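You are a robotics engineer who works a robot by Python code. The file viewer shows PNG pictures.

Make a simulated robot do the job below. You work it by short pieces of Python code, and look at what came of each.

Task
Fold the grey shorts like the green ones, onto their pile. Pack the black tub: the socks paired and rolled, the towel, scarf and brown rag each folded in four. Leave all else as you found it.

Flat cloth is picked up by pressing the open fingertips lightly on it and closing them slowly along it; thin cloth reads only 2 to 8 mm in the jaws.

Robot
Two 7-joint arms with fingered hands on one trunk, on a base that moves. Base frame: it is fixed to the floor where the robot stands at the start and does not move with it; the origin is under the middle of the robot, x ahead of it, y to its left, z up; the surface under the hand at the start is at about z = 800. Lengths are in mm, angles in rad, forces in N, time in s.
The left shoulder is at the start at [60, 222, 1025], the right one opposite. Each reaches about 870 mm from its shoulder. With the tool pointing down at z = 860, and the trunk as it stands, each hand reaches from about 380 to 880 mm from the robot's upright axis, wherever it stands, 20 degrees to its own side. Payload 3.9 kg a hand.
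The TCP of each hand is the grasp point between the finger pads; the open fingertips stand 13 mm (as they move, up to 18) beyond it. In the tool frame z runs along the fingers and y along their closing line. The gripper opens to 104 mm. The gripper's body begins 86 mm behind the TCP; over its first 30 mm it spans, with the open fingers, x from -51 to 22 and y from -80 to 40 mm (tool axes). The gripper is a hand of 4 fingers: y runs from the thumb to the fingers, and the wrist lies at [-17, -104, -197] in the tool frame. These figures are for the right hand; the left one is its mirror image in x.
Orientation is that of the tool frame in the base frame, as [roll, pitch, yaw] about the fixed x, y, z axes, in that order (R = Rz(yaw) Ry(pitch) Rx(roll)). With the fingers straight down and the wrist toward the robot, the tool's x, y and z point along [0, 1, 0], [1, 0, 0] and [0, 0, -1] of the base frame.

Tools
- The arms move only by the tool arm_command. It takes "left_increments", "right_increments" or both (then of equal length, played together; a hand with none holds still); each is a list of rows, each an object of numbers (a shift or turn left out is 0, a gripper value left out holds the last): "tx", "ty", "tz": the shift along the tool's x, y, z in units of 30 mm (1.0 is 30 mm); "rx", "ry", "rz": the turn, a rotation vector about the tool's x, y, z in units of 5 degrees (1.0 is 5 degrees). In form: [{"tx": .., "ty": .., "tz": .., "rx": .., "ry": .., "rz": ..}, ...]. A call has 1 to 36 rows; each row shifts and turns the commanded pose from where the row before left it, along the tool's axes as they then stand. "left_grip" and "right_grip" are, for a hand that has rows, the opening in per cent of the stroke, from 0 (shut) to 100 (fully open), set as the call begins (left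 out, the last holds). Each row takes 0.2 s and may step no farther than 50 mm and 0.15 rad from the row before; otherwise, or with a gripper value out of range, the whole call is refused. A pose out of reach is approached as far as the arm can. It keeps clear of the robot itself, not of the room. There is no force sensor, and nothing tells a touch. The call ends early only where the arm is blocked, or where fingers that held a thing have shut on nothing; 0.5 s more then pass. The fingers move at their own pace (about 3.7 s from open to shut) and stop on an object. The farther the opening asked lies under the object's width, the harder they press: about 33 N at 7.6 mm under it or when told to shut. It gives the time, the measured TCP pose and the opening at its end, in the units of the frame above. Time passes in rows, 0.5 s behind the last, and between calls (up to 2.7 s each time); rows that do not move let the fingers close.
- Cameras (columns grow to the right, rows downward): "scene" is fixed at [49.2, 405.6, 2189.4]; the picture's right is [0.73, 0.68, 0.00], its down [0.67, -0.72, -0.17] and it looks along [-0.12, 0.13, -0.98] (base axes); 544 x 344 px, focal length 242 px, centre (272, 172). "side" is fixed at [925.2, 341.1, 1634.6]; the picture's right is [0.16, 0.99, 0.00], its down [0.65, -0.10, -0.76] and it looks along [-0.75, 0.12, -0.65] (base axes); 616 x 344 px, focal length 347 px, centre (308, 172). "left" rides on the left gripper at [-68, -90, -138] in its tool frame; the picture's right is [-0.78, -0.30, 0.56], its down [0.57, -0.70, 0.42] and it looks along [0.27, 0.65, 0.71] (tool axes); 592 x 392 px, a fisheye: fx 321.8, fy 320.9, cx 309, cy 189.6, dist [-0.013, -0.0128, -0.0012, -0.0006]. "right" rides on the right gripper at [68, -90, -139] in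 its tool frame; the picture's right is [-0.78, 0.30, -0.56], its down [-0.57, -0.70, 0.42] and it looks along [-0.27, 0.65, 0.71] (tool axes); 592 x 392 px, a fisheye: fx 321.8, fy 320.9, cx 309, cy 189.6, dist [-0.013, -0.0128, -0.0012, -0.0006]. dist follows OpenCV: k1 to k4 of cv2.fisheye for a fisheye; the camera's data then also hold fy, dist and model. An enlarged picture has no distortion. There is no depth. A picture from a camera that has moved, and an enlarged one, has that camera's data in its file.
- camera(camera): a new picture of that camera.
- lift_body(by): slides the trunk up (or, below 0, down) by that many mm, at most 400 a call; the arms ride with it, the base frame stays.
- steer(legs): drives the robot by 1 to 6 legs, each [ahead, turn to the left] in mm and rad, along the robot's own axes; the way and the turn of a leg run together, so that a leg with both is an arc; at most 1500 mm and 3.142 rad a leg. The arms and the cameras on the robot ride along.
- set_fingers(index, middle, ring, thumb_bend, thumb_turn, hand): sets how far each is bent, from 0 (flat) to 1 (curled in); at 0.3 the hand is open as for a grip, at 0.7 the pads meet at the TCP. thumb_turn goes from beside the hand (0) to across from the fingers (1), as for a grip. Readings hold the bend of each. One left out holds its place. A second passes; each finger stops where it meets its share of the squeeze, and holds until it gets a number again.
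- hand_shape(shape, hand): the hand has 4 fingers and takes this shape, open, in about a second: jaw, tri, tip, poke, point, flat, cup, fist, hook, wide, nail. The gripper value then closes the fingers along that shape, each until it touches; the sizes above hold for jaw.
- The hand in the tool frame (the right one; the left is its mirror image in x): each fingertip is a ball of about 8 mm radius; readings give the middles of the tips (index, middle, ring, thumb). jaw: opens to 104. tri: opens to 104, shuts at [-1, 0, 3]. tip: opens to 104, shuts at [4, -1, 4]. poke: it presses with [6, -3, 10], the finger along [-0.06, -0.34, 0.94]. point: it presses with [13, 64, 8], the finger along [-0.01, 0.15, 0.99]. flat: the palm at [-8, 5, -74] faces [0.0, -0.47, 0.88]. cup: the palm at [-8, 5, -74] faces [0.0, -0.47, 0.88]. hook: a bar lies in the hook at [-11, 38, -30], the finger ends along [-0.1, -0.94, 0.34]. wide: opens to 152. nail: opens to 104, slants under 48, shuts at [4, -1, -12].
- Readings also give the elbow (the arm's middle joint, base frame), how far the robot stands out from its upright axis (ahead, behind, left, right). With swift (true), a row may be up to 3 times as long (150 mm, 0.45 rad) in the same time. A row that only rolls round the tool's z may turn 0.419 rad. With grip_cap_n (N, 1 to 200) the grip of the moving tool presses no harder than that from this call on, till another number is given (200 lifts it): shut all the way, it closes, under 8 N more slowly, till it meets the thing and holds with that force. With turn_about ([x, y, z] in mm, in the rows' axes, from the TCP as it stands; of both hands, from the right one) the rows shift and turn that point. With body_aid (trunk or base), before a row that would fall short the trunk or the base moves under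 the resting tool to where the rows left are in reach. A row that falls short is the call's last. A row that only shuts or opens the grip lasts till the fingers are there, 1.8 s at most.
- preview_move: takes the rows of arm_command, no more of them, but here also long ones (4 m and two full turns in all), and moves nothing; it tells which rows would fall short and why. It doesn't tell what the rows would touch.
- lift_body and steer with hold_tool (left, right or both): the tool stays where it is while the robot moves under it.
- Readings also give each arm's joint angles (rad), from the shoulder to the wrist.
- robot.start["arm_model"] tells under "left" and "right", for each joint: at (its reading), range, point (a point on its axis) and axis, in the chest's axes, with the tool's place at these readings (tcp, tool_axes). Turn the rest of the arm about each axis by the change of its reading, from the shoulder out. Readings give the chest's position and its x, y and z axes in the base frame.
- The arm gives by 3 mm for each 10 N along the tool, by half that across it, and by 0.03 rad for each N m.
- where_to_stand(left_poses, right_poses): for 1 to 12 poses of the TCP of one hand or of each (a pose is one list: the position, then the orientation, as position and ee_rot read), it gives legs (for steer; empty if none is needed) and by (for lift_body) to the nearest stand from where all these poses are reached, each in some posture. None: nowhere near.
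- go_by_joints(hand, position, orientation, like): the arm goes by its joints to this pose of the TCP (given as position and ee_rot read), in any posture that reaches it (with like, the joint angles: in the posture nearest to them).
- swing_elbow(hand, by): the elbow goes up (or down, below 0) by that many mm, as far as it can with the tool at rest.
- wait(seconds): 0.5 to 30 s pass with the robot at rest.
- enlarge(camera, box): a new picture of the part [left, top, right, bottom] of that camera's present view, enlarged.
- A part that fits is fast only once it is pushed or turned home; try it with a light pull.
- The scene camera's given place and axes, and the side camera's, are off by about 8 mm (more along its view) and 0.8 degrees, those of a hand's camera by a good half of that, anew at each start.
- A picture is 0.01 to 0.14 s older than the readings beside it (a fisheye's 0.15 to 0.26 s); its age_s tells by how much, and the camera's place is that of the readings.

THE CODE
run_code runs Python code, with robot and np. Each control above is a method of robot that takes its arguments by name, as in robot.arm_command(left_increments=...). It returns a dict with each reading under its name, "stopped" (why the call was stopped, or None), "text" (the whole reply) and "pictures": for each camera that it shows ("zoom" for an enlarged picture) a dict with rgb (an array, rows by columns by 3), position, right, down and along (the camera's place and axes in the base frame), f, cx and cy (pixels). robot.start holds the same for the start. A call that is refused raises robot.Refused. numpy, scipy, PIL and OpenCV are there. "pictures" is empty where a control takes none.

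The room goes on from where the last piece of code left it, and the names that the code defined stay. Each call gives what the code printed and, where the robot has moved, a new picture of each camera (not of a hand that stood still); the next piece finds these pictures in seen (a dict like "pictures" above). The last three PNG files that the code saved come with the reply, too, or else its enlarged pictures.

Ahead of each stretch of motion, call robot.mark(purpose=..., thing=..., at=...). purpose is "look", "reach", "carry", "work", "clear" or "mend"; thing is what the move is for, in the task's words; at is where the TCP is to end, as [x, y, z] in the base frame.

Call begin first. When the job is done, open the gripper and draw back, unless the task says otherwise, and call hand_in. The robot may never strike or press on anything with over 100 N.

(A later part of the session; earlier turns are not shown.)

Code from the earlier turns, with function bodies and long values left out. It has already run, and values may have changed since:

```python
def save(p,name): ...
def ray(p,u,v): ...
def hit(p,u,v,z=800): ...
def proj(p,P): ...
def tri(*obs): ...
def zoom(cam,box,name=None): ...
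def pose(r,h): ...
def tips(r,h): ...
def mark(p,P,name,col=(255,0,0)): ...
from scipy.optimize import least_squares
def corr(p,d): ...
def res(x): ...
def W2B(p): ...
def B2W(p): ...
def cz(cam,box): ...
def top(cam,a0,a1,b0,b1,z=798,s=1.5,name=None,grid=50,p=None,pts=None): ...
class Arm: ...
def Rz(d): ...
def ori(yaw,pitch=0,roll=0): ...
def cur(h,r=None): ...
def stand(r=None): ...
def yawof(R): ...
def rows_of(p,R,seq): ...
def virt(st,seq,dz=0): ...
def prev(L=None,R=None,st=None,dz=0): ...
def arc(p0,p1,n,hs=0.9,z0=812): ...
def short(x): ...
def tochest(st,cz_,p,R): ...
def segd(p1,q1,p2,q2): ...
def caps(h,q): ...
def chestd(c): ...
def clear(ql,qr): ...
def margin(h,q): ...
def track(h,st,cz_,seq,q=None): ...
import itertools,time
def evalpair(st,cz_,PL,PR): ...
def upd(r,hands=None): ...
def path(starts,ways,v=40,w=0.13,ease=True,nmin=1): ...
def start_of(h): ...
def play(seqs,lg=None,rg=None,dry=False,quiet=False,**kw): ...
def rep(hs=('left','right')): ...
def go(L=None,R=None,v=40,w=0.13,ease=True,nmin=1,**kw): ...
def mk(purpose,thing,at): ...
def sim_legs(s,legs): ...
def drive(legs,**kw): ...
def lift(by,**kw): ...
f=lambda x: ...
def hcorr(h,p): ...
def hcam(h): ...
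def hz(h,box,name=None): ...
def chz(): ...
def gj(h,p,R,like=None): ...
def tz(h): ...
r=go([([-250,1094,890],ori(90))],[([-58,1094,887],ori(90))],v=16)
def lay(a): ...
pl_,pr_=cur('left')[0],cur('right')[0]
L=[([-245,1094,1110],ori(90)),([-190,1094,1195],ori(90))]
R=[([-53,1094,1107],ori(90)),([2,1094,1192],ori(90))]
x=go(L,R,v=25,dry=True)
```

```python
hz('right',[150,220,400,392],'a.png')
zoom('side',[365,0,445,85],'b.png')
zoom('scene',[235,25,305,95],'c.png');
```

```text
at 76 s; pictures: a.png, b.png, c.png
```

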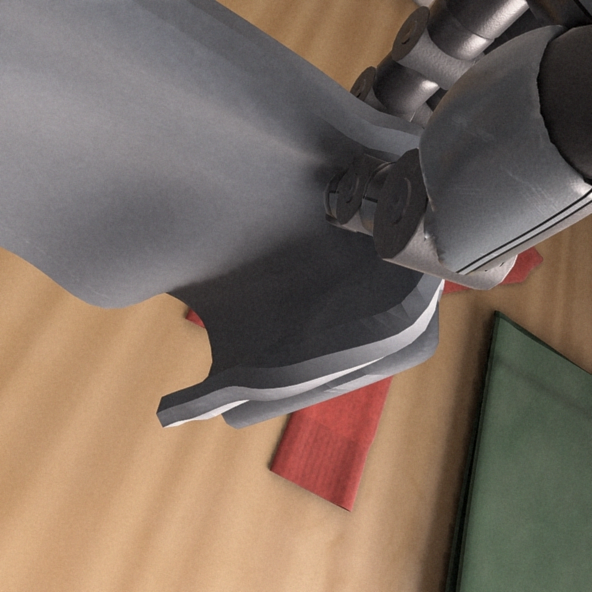

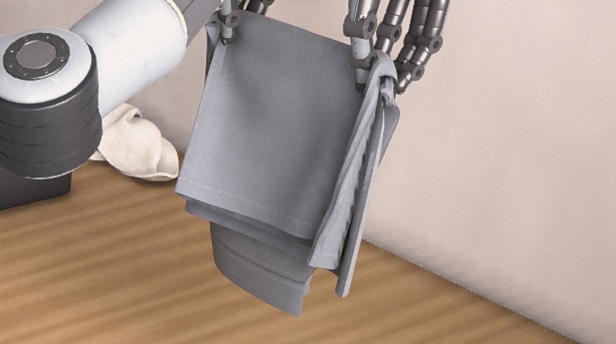

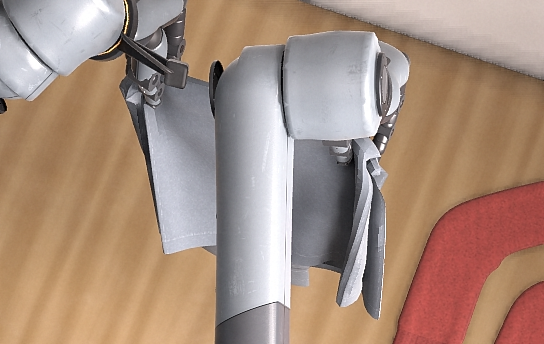

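```python
def plan_drive(goal,arcl):
    s0=stand(); goal=np.array(goal,float)
    def lg(x): return [(0,x[0]),(x[1],0),(arcl,np.radians(goal[2]-s0[2])-x[0])]
    d=goal[:2]-s0[:2]; t0=np.arctan2(d[1],d[0])-np.radians(s0[2]); t0=(t0+np.pi)%(2*np.pi)-np.pi
    x=least_squares(lambda x: sim_legs(s0,lg(x))[:2]-goal[:2],[t0,np.linalg.norm(d)-arcl]).x
    legs=lg(x); print(np.round(legs,2).tolist(),sim_legs(s0,legs)); return legs
legs=plan_drive((120,595,68),200)
mk('carry','grey shorts',[412,1245,1130])
drive(legs); rep()
```

```text
[[0.0, -1.15], [436.64, 0.0], [200.0, 1.5]] [120. 595.  68.]
stand [108.7 590.7  67.3] None
left t 85.4 at [ 220.1 1098.1 1196.3] yaw 109 err None w 0.0 q [ 1.8  1.1 -1.4  2.2  1.4 -1.8  2.2] elb [-113. 1015. 1404.]
right t 85.4 at [ 401.2 1160.9 1194.1] yaw 109 err None w 0.0 q [ 1.2  0.8 -0.8  1.7  1.3 -1.4  0.3] elb [ 572.  768. 1248.]
at 86 s; pictures: scene, right, left, side
```

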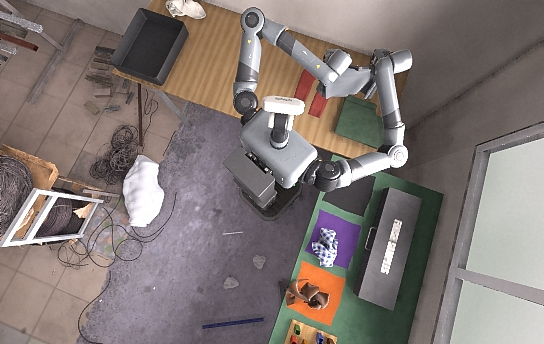

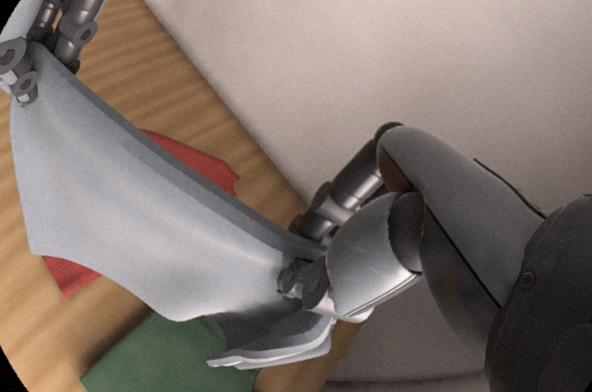

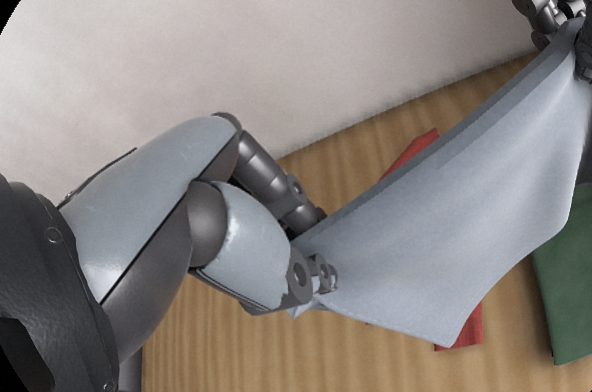

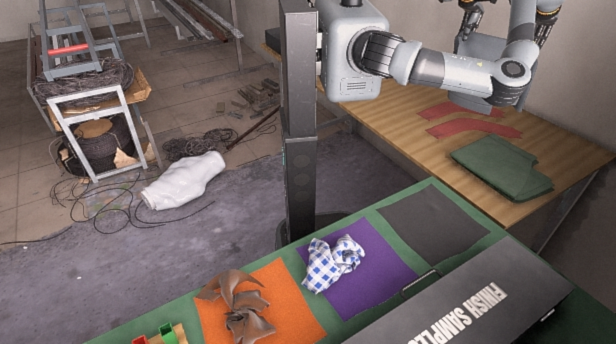

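```python
L=[([320,1190,1175],ori(98,5)),([412,1232,1120],ori(90,12))]
R=[([508,1218,1173],ori(112,5)),([603,1232,1118],ori(115,12))]
x=go(L,R,v=25,dry=True)
if x.get('every row is in reach') is not None:
    mk('carry','grey shorts',L[-1][0]); go(L,R,v=25)
zoom('side',[450,60,616,215],'a.png');
```

```text
12 rows: every row is in reach
left t 91.7 at [ 412.6 1231.4 1119.6] yaw 90 err [ 0.6 -0.6 -0.4] w 0.0 q [ 1.8  0.5 -1.7  1.4  1.  -1.4  1.8] elb [  53. 1021. 1338.]
right t 91.7 at [ 603.1 1231.9 1116.6] yaw 115 err [ 0.1 -0.1 -1.4] w 0.0 q [ 1.2  0.7 -0.6  0.9  1.5 -1.1 -0.6] elb [ 556.  784. 1232.]
at 92 s; pictures: scene, right, left, side, a.png
```

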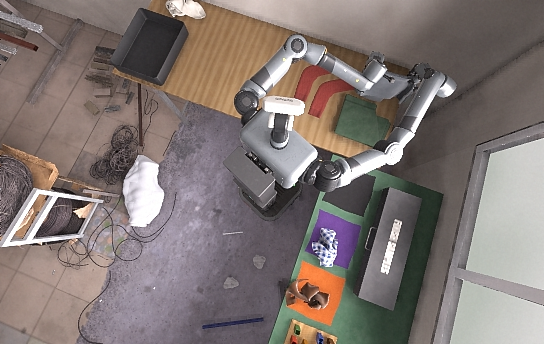

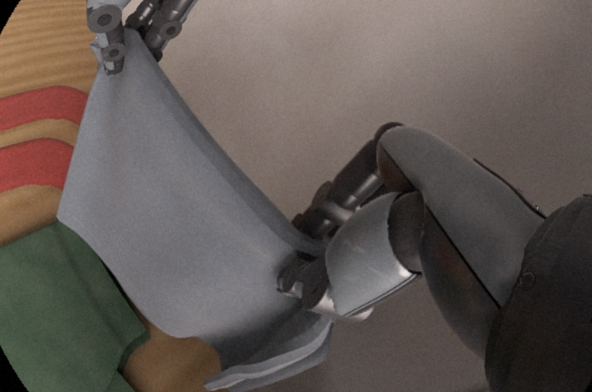

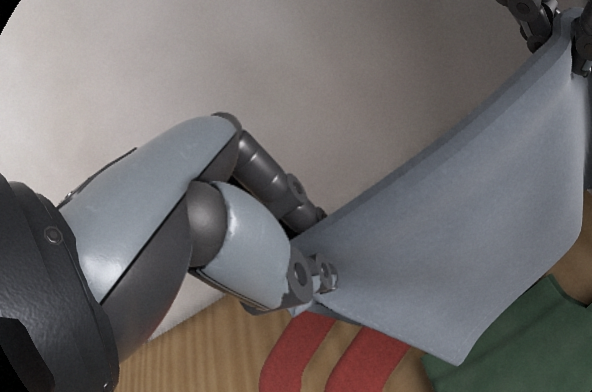

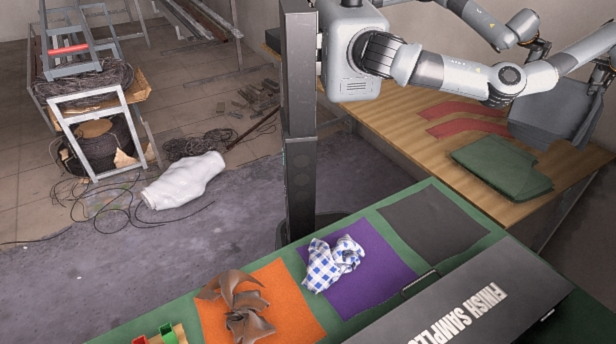

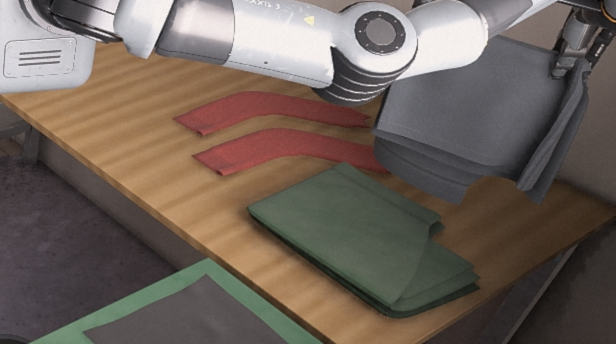

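```python
A=cz('side',[495,70,616,170]); save(A,'a.png')
B=hz('right',[30,190,350,392],'b.png')
C=cz('scene',[345,50,440,125]); save(C,'c.png')
```

```text
at 93 s; pictures: a.png, b.png, c.png
```

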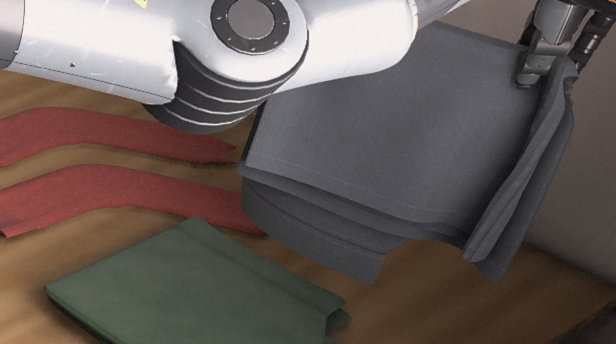

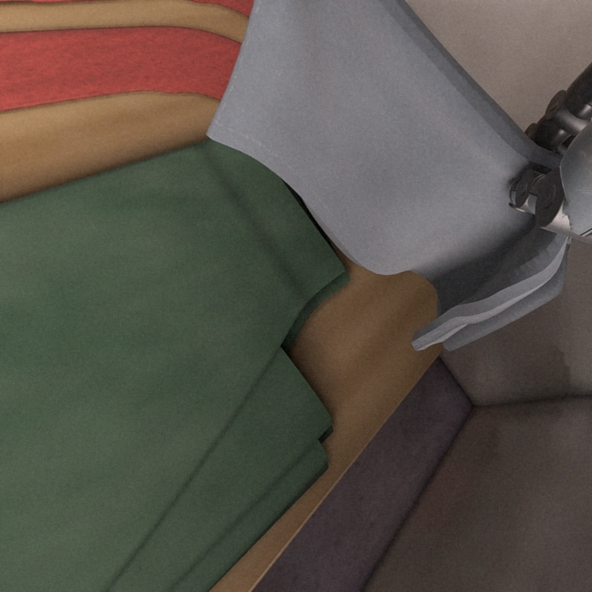

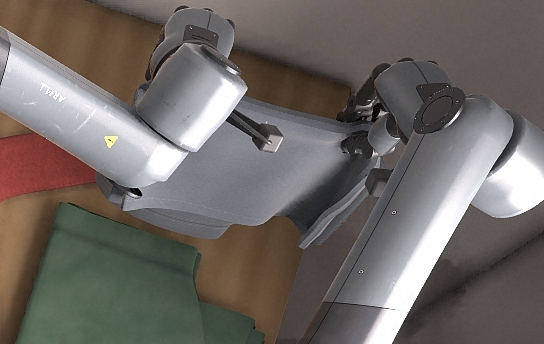

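```python
def triW(*o):
    X,e=tri(*o); return B2W(X),e
print('hem inner',triW((A,243,165),(B,207,136),(C,122,210)))
print('hem outer top',triW((A,467,259),(B,413,347),(C,301,247)))
print('hem outer low',triW((A,498,282),(B,447,350)))
print('waist outer',triW((A,373,283),(C,218,238)))
print('hem bend',triW((A,440,226),(B,385,274),(C,250,225)))
print('pile BL',triW((A,193,216),(B,205,140),(C,60,203)))
print('pile BR',triW((A,345,300),(B,346,272),(C,196,249)))
```

```text
hem inner (array([ 430.1, 1167. ,  942.4]), [2.4, 5.7, 3.7])
hem outer top (array([ 646.7, 1193.1,  948.7]), [1.8, 3.5, 4.1])
hem outer low (array([ 674.5, 1213.9,  930. ]), [1.2, 1.2])
waist outer (array([ 573.5, 1234.8,  853.4]), [0.5, 0.5])
hem bend (array([ 594.1, 1209.9,  945.7]), [16.6, 6.4, 14.3])
pile BL (array([ 376.5, 1201.5,  838.2]), [6.0, 16.9, 17.7])
pile BR (array([ 562.7, 1223.6,  826. ]), [1.4, 7.1, 6.0])
at 93 s; pictures: none, as the robot has not moved
```

```python
L=[([411,1232,1094],ori(90,14)),([410,1205,1062],ori(90,17)),([409,1115,975],ori(90,25)),([409,1020,890],ori(90,33)),([409,980,861],ori(90,36))]
R=[([602,1232,1092],ori(115,14)),([601,1205,1060],ori(115,17)),([600,1115,973],ori(112,25)),([601,1020,888],ori(98,33)),([602,980,859],ori(94,36))]
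x=go(L,R,v=20,dry=True)
if x.get('every row is in reach') is not None:
    mk('carry','grey shorts',L[-1][0]); go(L,R,v=20)
zoom('side',[440,110,580,215],'a.png');
top('scene',300,740,880,1320,z=840,s=1.6,name='b.png');
```

```text
20 rows: every row is in reach
left t 97.8 at [409.9 980.3 861.7] yaw 90 err [0.9 0.3 0.7] w 0.0 q [ 1.2 -0.1 -2.   1.3  0.4 -1.9  2.5] elb [ 133.  928. 1138.]
right t 97.8 at [600.8 979.9 859.2] yaw 94 err [-1.2 -0.1  0.2] w 0.0 q [-0.2  0.9 -0.2  1.8  1.7 -0.2 -0.9] elb [ 538.  463. 1075.]
at 98 s; pictures: scene, right, left, side, a.png, b.png
```

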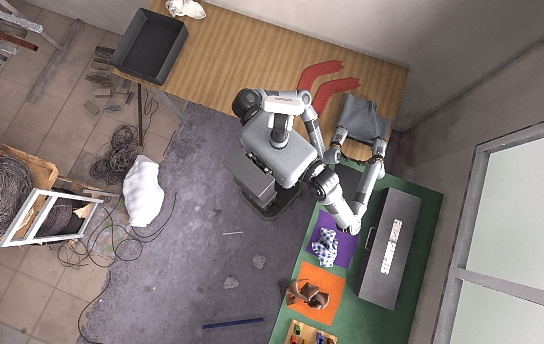

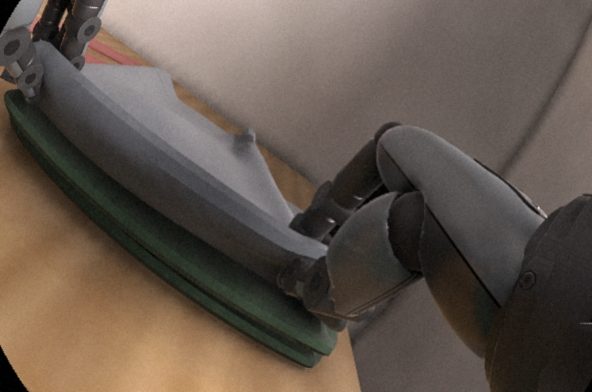

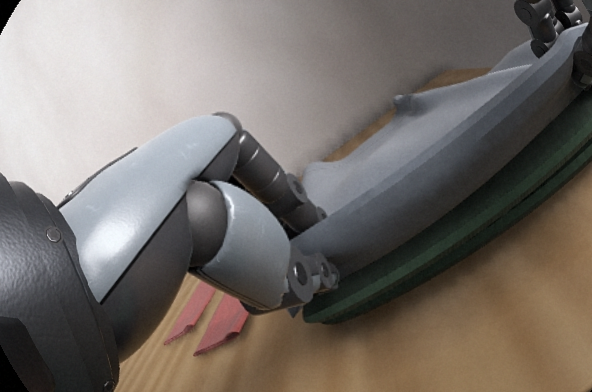

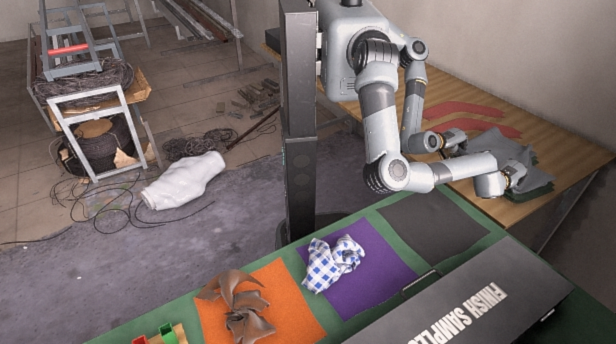

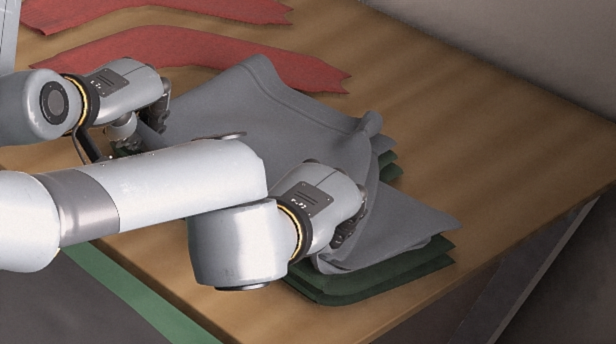

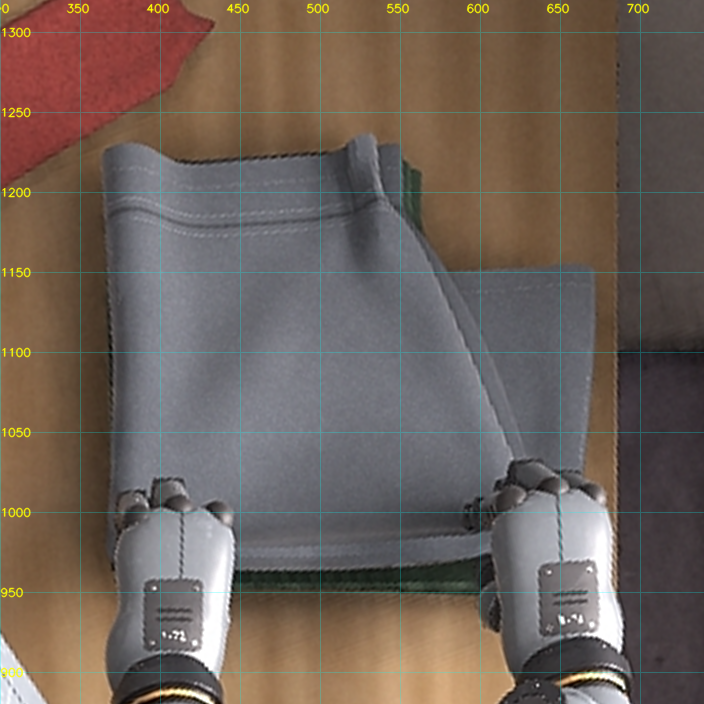

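```python
mk('clear','grey shorts',[409,905,940])
s0={h:[start_of(h)]*5 for h in('left','right')}
L=[([409,945,865],ori(90,36)),([405,915,890],ori(90,33)),([390,905,950],ori(90,22))]
R=[([602,945,863],ori(94,36)),([598,915,888],ori(94,33)),([585,905,950],ori(94,22))]
s1=path({h:start_of(h) for h in s0},{'left':L,'right':R},v=22)
sq={h:s0[h]+s1[h] for h in s0}
x=play(sq,dry=True)
if x.get('every row is in reach') is not None: play(sq,lg=42,rg=42)
zoom('side',[440,110,580,215],'a.png');
top('scene',300,740,880,1320,z=840,s=1.6,name='b.png');
```

```text
13 rows: every row is in reach
left t 102.0 at [390.9 904.1 950.5] yaw 90 err [ 0.9 -0.9  0.5] w 44.5 q [ 1.5 -0.  -1.8  1.8  0.8 -2.   2.6] elb [ 144.  962. 1229.]
right t 102.0 at [586.  904.  949.6] yaw 94 err [ 1.  -1.  -0.4] w 44.5 q [-0.5  1.   0.1  2.3  1.  -0.5 -0.1] elb [ 535.  394. 1130.]
at 102 s; pictures: scene, right, left, side, a.png, b.png
```

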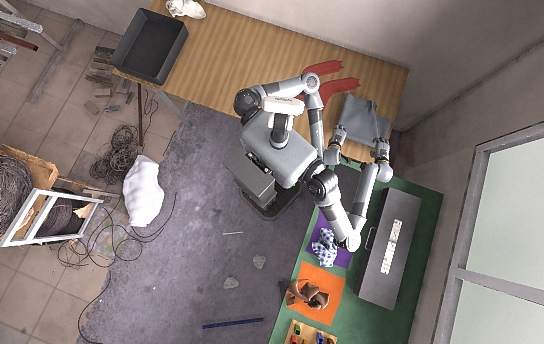

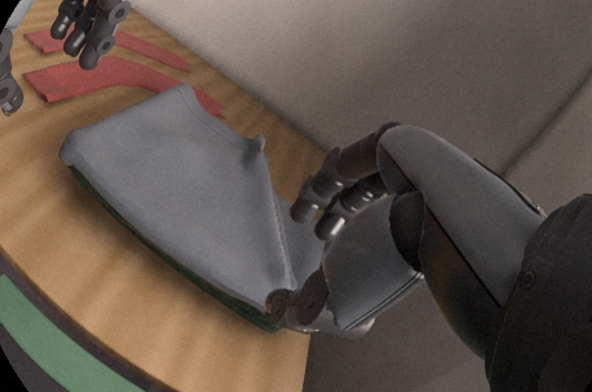

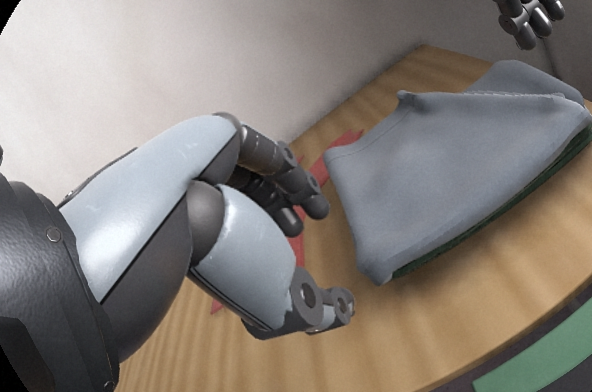

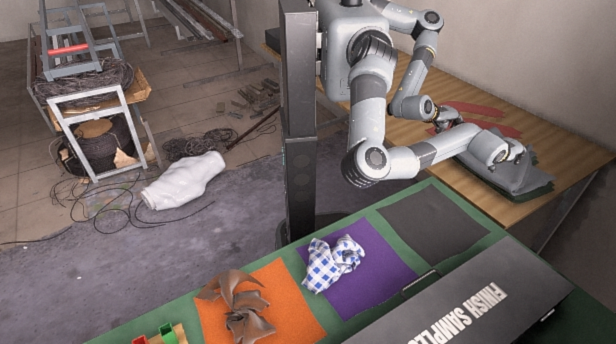

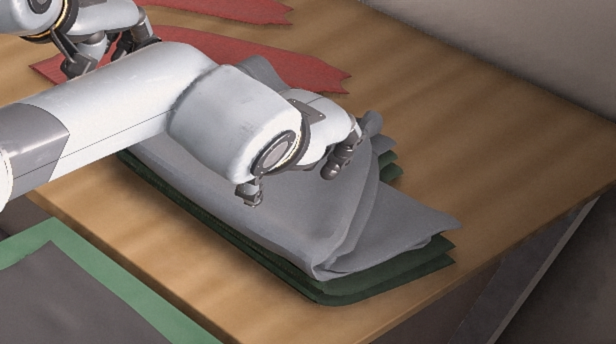

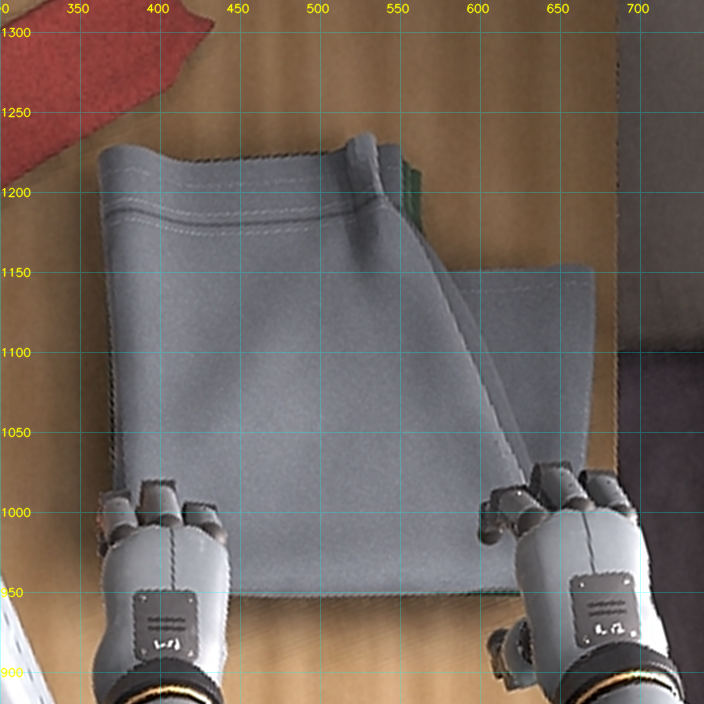

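```python
top('side',20,480,1000,1500,z=803,s=1.6,name='a.png')
def ev(h,st,cz_,seq):
    t=track(h,st,cz_,seq); return t
res_=[]
for a0,b0,hd,cz_ in itertools.product((-120,-60,0,60),(640,690),(40,50,60),(1080,1150)):
    st=(a0,b0,hd)
    Ls=[([405,1332,813],ori(28)),([266,1412,960],ori(32)),([266,1412,813],ori(32))]
    Rs=[([227,1058,813],ori(95)),([110,1127,960],ori(95)),([110,1127,813],ori(95))]
    tl=ev('left',st,cz_,Ls); tr=ev('right',st,cz_,Rs)
    t4=ev('left',st,cz_,[([290,1430,760],ori(32,25)),([0,1250,775],ori(32,25)),([108,1330,775],ori(90,25)),([108,1050,785],ori(90,25))])
    t5=ev('right',st,cz_,[([108,1330,775],ori(90,25)),([108,1050,785],ori(90,25))])
    e=max(t[1] for t in tl+tr+t4[:2])
    if e<2: res_.append((round(min(clear(a[0],b[0]) for a,b in zip(tl,tr))),st,cz_,round(min(t[0][3] for t in tl+tr+t4[:2]),2),round(max(t[0][3] for t in tl+tr+t4[:2]),2),[round(t[1]) for t in t4[2:]+t5]))
for o in sorted(res_,reverse=True)[:16]: print(o)
```

```text
(94, (-60, 690, 40), 1150, np.float64(1.01), np.float64(2.2), [0, 0, 0, 0])
(94, (-60, 690, 40), 1080, np.float64(1.13), np.float64(2.38), [0, 0, 0, 0])
(91, (-60, 690, 50), 1150, np.float64(0.52), np.float64(2.16), [0, 0, 0, 0])
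(91, (-120, 690, 40), 1080, np.float64(0.65), np.float64(2.34), [0, 0, 0, 0])
(83, (-60, 690, 50), 1080, np.float64(0.77), np.float64(2.32), [0, 0, 0, 0])
(79, (0, 690, 60), 1150, np.float64(0.63), np.float64(2.27), [0, 0, 0, 0])
(76, (0, 690, 50), 1150, np.float64(1.06), np.float64(2.18), [0, 0, 0, 0])
(76, (0, 690, 50), 1080, np.float64(1.18), np.float64(2.35), [0, 0, 0, 0])
(71, (0, 690, 60), 1080, np.float64(0.83), np.float64(2.4), [0, 0, 0, 0])
(67, (-60, 640, 40), 1150, np.float64(0.63), np.float64(2.09), [0, 0, 215, 0])
(61, (0, 690, 40), 1150, np.float64(1.32), np.float64(2.2), [0, 0, 43, 0])
(59, (-60, 640, 40), 1080, np.float64(0.83), np.float64(2.26), [0, 0, 27, 0])
(57, (0, 690, 40), 1080, np.float64(1.42), np.float64(2.42), [0, 0, 0, 0])
(56, (60, 690, 60), 1150, np.float64(1.08), np.float64(2.25), [0, 0, 0, 0])
(55, (60, 690, 60), 1080, np.float64(1.2), np.float64(2.38), [0, 0, 0, 0])
(51, (0, 640, 50), 1150, np.float64(0.7), np.float64(2.06), [0, 0, 23, 0])
at 102 s; pictures: a.png
```

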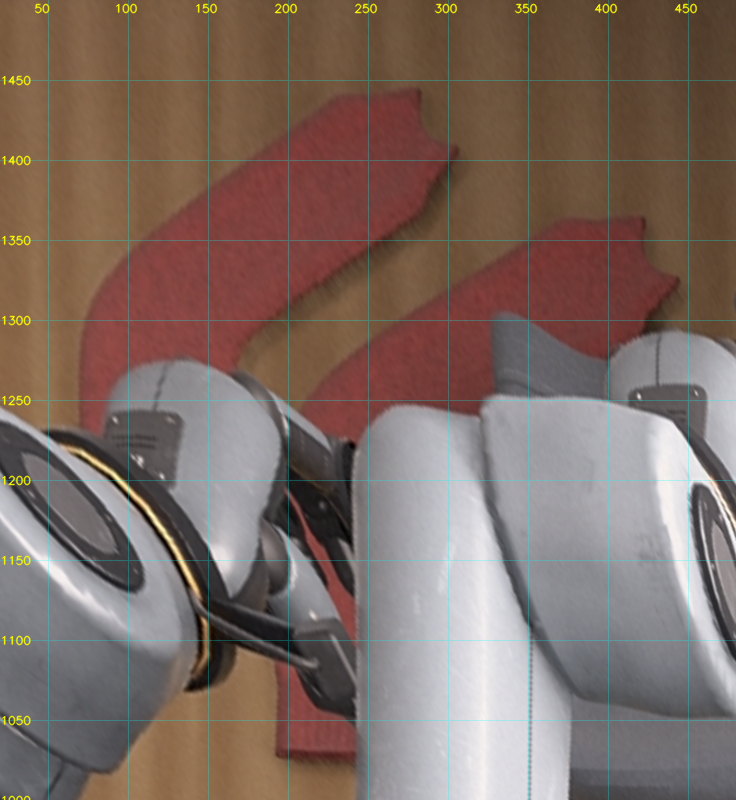

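```python
s0=stand(); g=np.array([0,688,50.]); d=g[:2]-s0[:2]; hd=np.degrees(np.arctan2(d[1],d[0]))
legs=[(0,np.radians(hd-s0[2])),(np.linalg.norm(d),0),(0,np.radians(g[2]-hd))]; print(legs)
mk('reach','socks',[405,1332,860])
drive(legs); rep()
L=[([370,1130,1010],ori(50,10)),([400,1325,1020],ori(28))]
R=[([420,950,1010],ori(88,10)),([227,1050,1020],ori(95))]
x=go(L,R,dry=True)
```

```text
[(0, np.float64(1.2369316510100972)), (np.float64(145.8325970380557), 0), (0, np.float64(-1.5388039310701913))]
stand [  8.3 683.5  48.9] None
left t 110.2 at [374.1 896.6 949.8] yaw 72 err None w 44.5 q [ 1.5 -0.  -1.8  1.8  0.8 -2.   2.6] elb [ 159. 1027. 1231.]
right t 110.2 at [559.3 834.4 950.3] yaw 76 err None w 44.5 q [-0.5  1.   0.1  2.3  1.  -0.5 -0.1] elb [ 351.  365. 1130.]
13 rows: every row is in reach
at 110 s; pictures: scene, right, left, side
```

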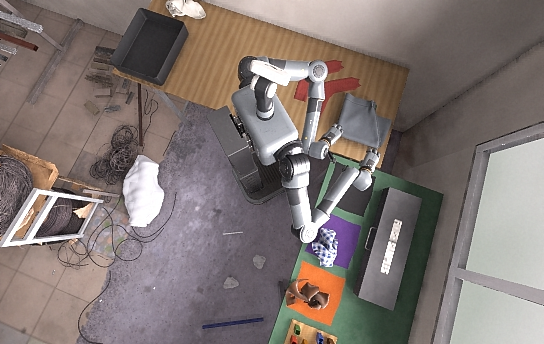

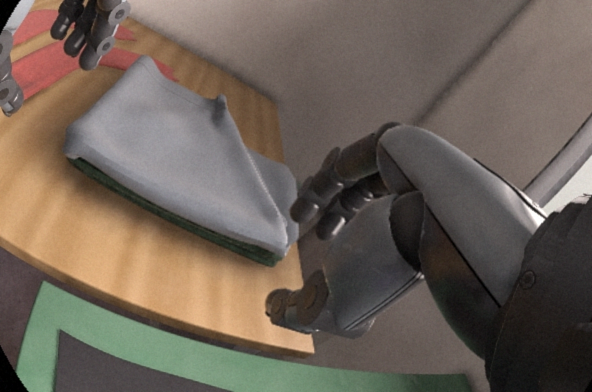

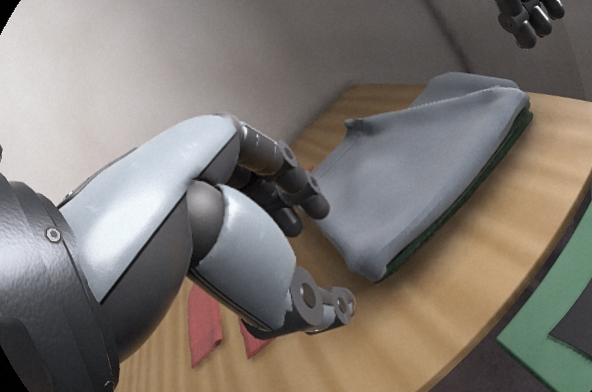

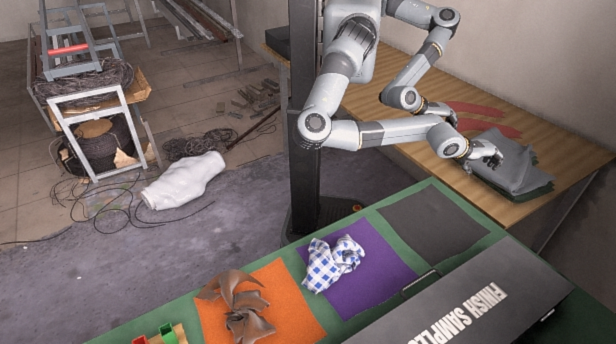

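```python
mk('reach','socks',[400,1325,890])
go(L,R,lg=48,rg=48)
lift(-130); rep()
top(None,100,500,1150,1500,z=803,s=1.6,name='a.png',p=hcam('left'))
top(None,20,380,980,1400,z=803,s=1.6,name='b.png',p=hcam('right'));
```

```text
left t 113.4 at [ 399.7 1325.1 1020.2] yaw 28 err [-0.3  0.1  0.2] w 49.1 q [ 1.7  0.8 -2.   1.4  1.6 -0.5  0.7] elb [  -2. 1164. 1347.]
right t 113.4 at [ 226.5 1049.6 1020.1] yaw 95 err [-0.5 -0.4  0.1] w 49.1 q [ 0.7  0.5 -1.   2.3  0.5 -1.5  0.7] elb [ 423.  683. 1065.]
chest [-251.6, 637.5, 1132.1] None
left t 115.5 at [ 399.4 1324.8  891.3] yaw 28 err None w 49.1 q [ 1.7  0.8 -2.   1.4  1.6 -0.5  0.7] elb [  -2. 1163. 1221.]
right t 115.5 at [ 226.2 1050.1  890.8] yaw 95 err None w 49.1 q [ 0.6  0.5 -1.   2.3  0.5 -1.5  0.7] elb [422. 682. 934.]
at 116 s; pictures: scene, right, left, side, a.png, b.png
```

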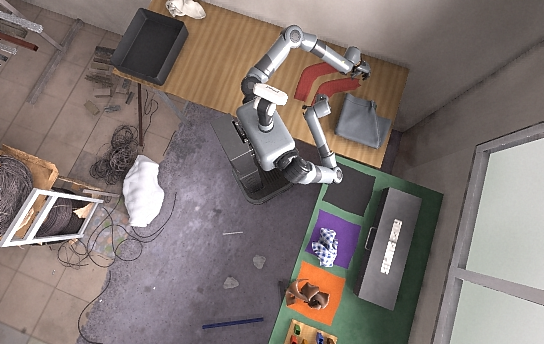

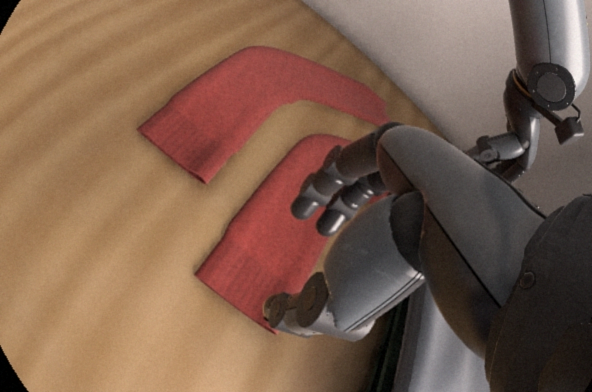

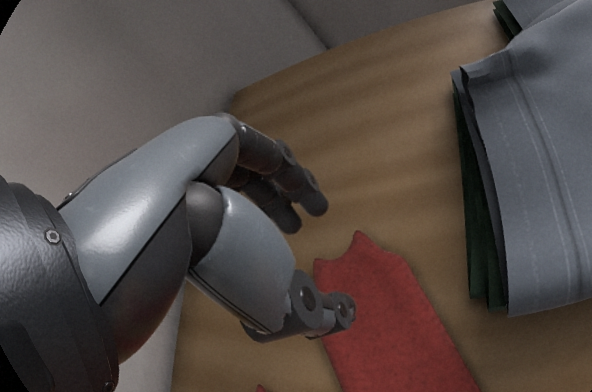

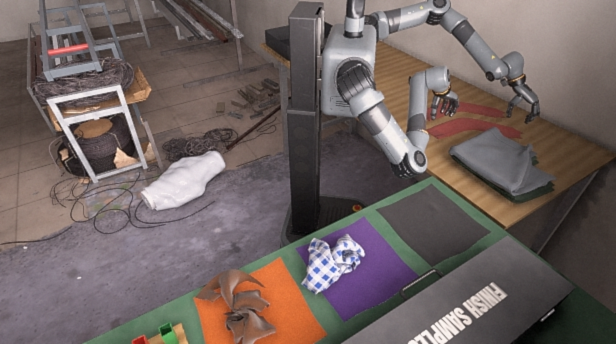

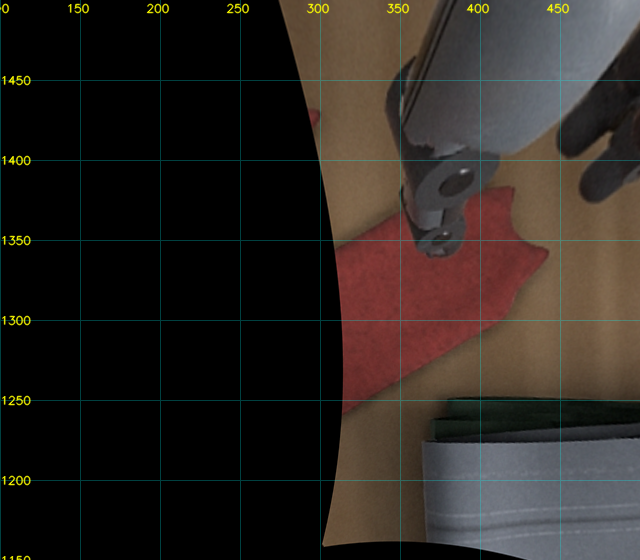

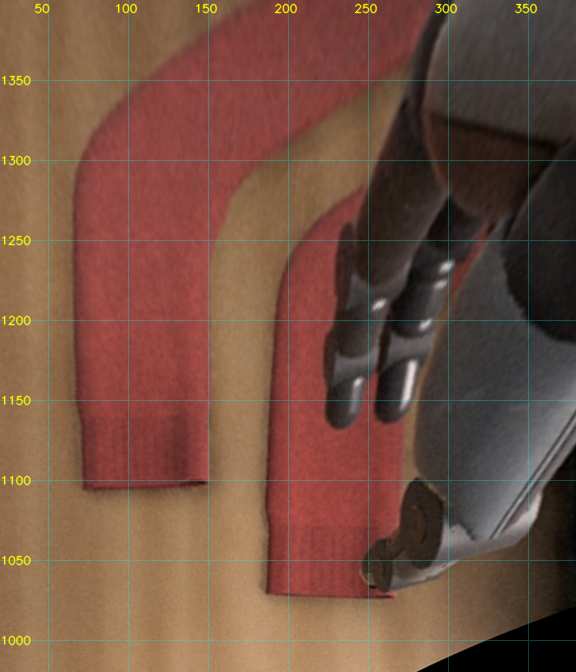

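```python
L=[([389,1338,845],ori(28)),([388,1338,813],ori(28))]
R=[([229,1070,845],ori(90)),([229,1072,810],ori(90))]
x=go(L,R,v=18,dry=True)
if x.get('every row is in reach') is not None:
    mk('reach','socks',L[-1][0]); r=go(L,R,v=18)
```

```text
6 rows: every row is in reach
left t 117.0 at [ 389.5 1338.5  820.7] yaw 28 err [1.5 0.5 7.7] w 48.8 q [ 1.6  0.8 -2.   1.3  1.5 -0.4  0.7] elb [   8. 1166. 1178.]
right t 117.0 at [ 228.5 1070.6  812.5] yaw 90 err [-0.5 -1.4  2.5] w 49.1 q [ 0.6  0.4 -1.1  2.1  0.3 -1.3  0.7] elb [405. 671. 915.]
at 117 s; pictures: scene, right, left, side
```

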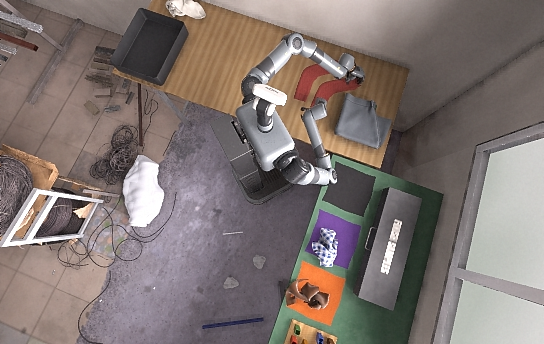

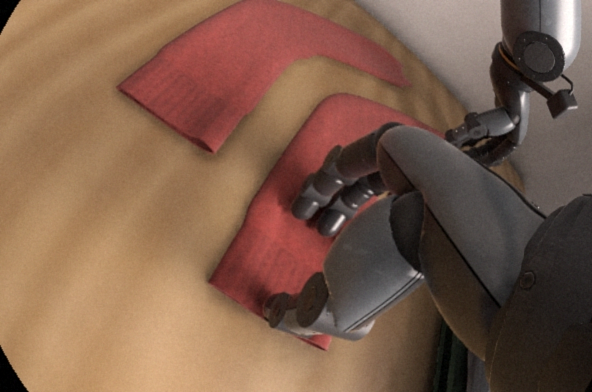

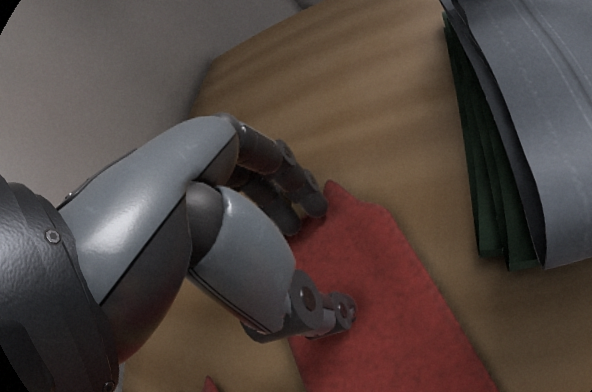

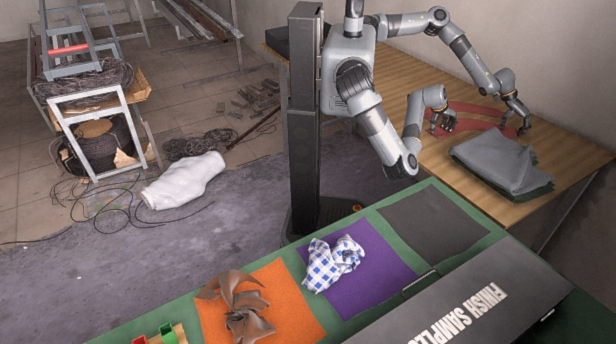

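```python
def closing(h,p,R,shift,n=9,extra=2):
    "TCP slides by shift along tool y while the fingers close"
    y=R[:,1]; return [(np.array(p,float)+y*shift*min(1,(i+1)/n),R) for i in range(n+extra)]
sq={'left':closing('left',[388,1338,817.5],ori(28),-22),'right':closing('right',[229,1072,809.5],ori(90),22)}
mk('work','socks',sq['left'][-1][0])
r=play(sq,lg=0,rg=0)
for h in('left','right'): print(r[h+'_fingertips'],r[h+'_bend'])
hz('right',[180,150,420,392],'a.png'); hz('left',[240,130,480,380],'b.png');
```

```text
left t 119.7 at [ 370.  1327.4  821. ] yaw 28 err [ 1.4 -0.3  3.5] w 0.0 q [ 1.6  0.8 -2.1  1.4  1.3 -0.3  0.9] elb [ -12. 1172. 1189.]
right t 119.7 at [ 228.4 1092.6  813.2] yaw 90 err [-0.6 -1.4  3.7] w 0.0 q [ 0.6  0.4 -1.1  2.   0.3 -1.3  0.7] elb [399. 689. 918.]
[[-7.8, 4.1, 4.0], [11.0, 5.2, 3.9], [29.7, 0.4, 1.3], [2.3, -9.6, 2.9]] [0.69, 0.71, 0.72, 0.7, 1.0]
[[7.4, 4.2, 3.8], [-11.2, 4.3, 3.6], [-28.8, -0.1, 0.9], [-1.3, -12.9, 2.6]] [0.7, 0.71, 0.72, 0.69, 1.0]
at 120 s; pictures: scene, right, left, side, a.png, b.png
```

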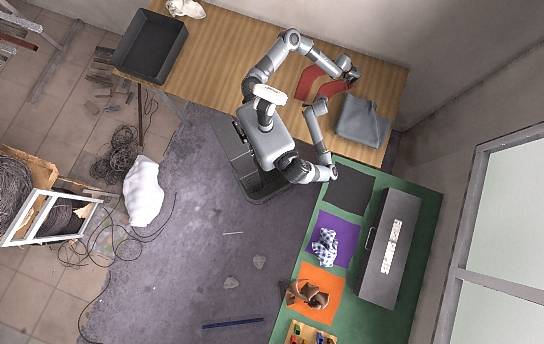

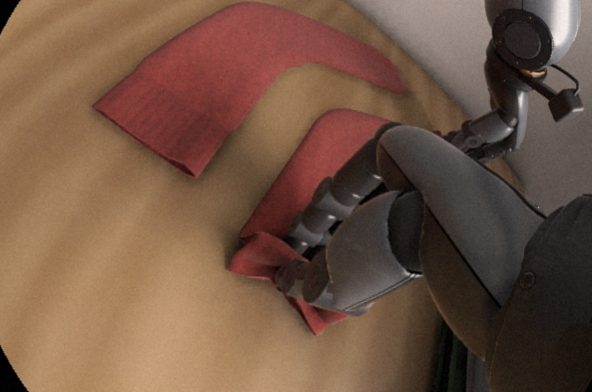

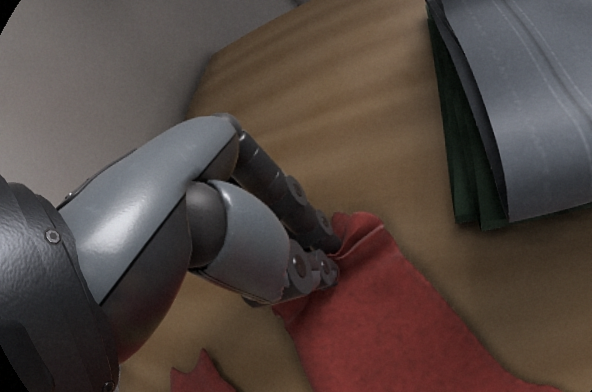

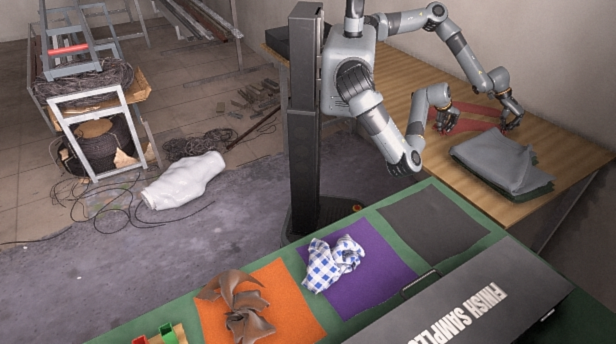

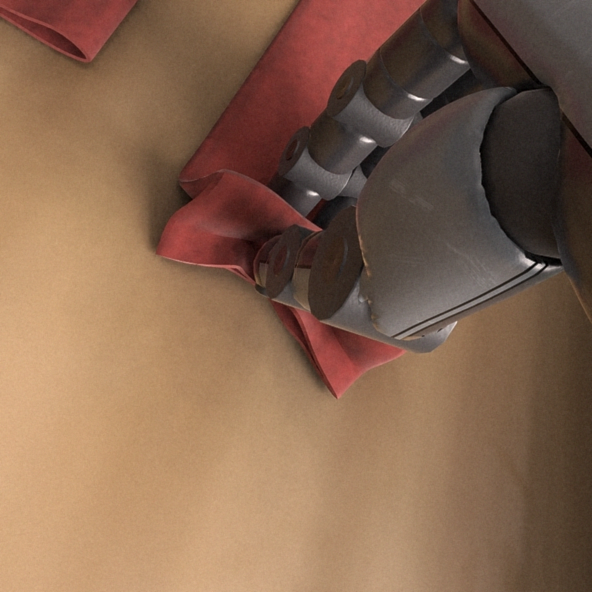

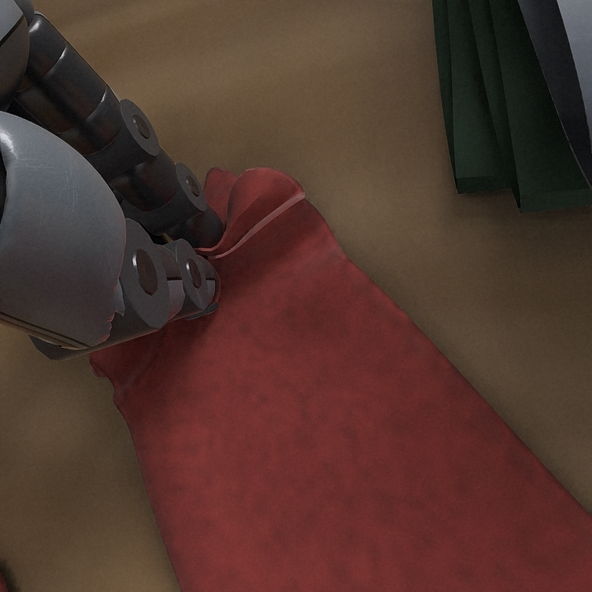

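```python
L=[([355,1334,890],ori(28)),([290,1372,935],ori(30)),([195,1425,938],ori(32))]
R=[([216,1101,883],ori(90)),([160,1134,928],ori(92)),([71,1182,931],ori(94))]
x=go(L,R,v=24,dry=True)
if x.get('every row is in reach') is not None:
    mk('carry','socks',L[-1][0]); r=go(L,R,v=24)
A=cz('side',[400,50,540,150]); save(A,'a.png')
```

```text
13 rows: every row is in reach
left t 123.2 at [ 195.7 1425.5  935.8] yaw 32 err [ 0.7  0.5 -2.2] w 0.0 q [ 1.7  1.4 -2.   1.6  1.8 -0.6  0.2] elb [-154. 1167. 1243.]
right t 123.2 at [  71.3 1182.1  930.1] yaw 94 err [ 0.3  0.1 -0.9] w 0.0 q [ 1.2  0.  -1.2  1.7  0.6 -1.4  1. ] elb [ 341.  849. 1025.]
at 124 s; pictures: scene, right, left, side, a.png
```

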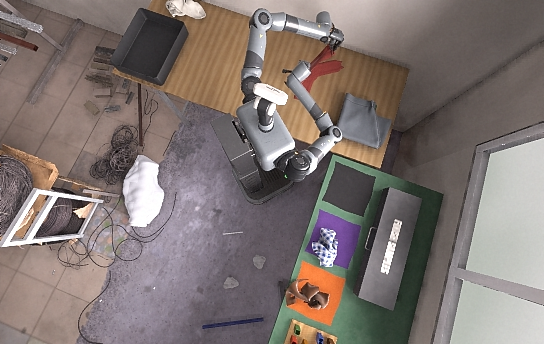

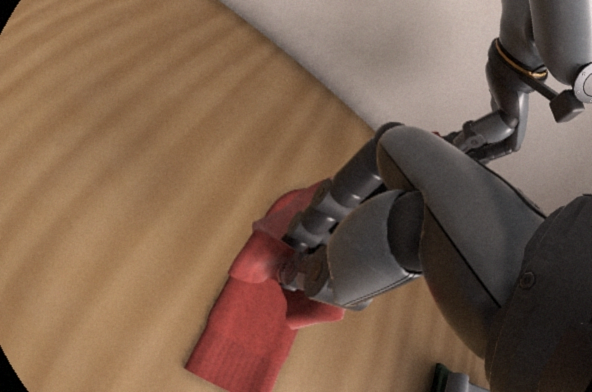

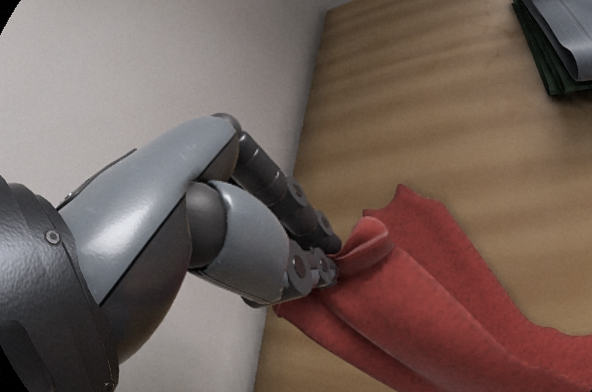

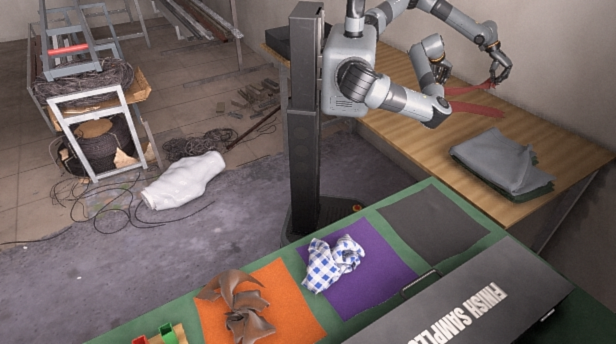

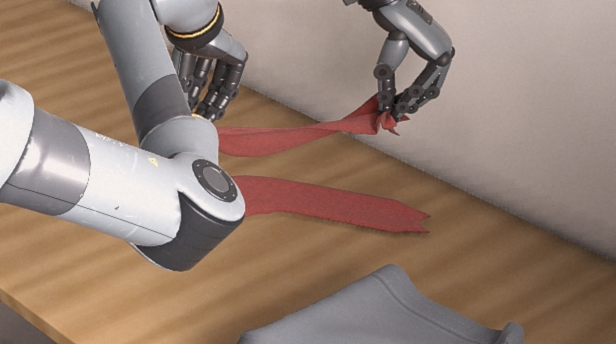

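```python
C=cz('scene',[280,25,360,105]); save(C,'a.png')
B=hz('right',[170,150,400,392],'b.png')
D=hz('left',[240,170,592,392],'c.png')
```

```text
at 124 s; pictures: a.png, b.png, c.png
```

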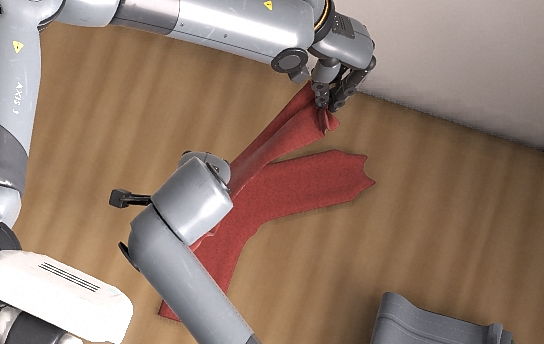

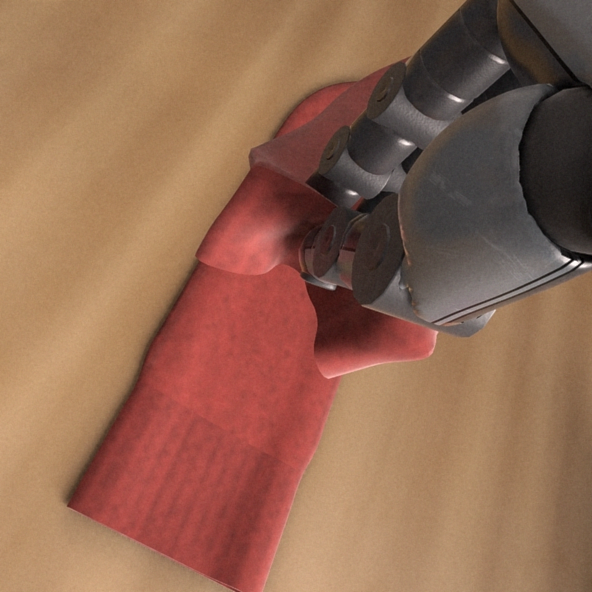

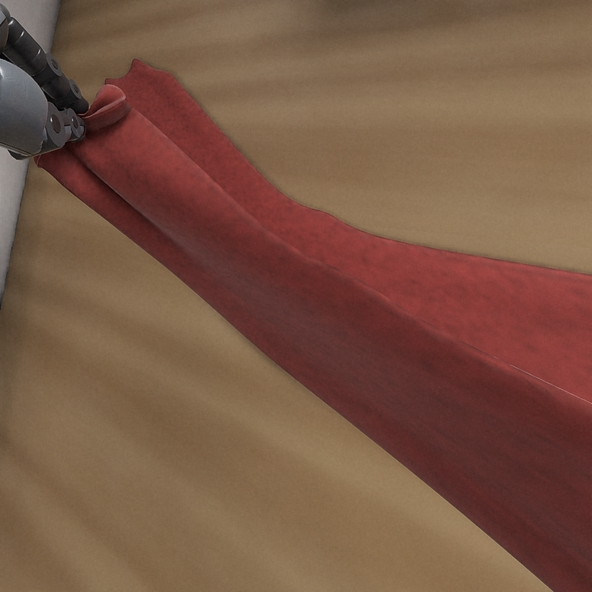

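```python
n=np.array([-0.889,0.458,0])
pL=np.array([233,1405,826.]); pR=np.array([109,1162,818.])
def off(p,d,z): return p+n*d+[0,0,z]
L=[(off(pL,88,100),ori(32)),(off(pL,80,82),ori(32)),(off(pL,40,38),ori(32)),(off(pL,0,0),ori(32))]
R=[(off(pR,88,100),ori(94)),(off(pR,80,82),ori(94)),(off(pR,40,38),ori(94)),(off(pR,0,0),ori(93))]
x=go(L,R,v=16,dry=True)
if x.get('every row is in reach') is not None:
    mk('carry','socks',L[-1][0]); r=go(L,R,v=16)
top('scene',0,380,1050,1500,z=806,s=1.6,name='a.png')
A=cz('side',[400,70,540,150]); save(A,'b.png')
```

```text
13 rows: every row is in reach
left t 126.6 at [ 235.1 1404.8  824.5] yaw 32 err [ 2.1 -0.2 -1.5] w 0.0 q [ 1.6  1.1 -2.1  1.5  1.5 -0.3  0.5] elb [-102. 1182. 1206.]
right t 126.6 at [ 109.7 1161.5  817.4] yaw 93 err [ 0.7 -0.5 -0.6] w 0.0 q [ 1.2  0.2 -1.5  1.7  0.6 -1.2  1.2] elb [ 390.  821. 1025.]
at 128 s; pictures: scene, right, left, side, a.png, b.png
```

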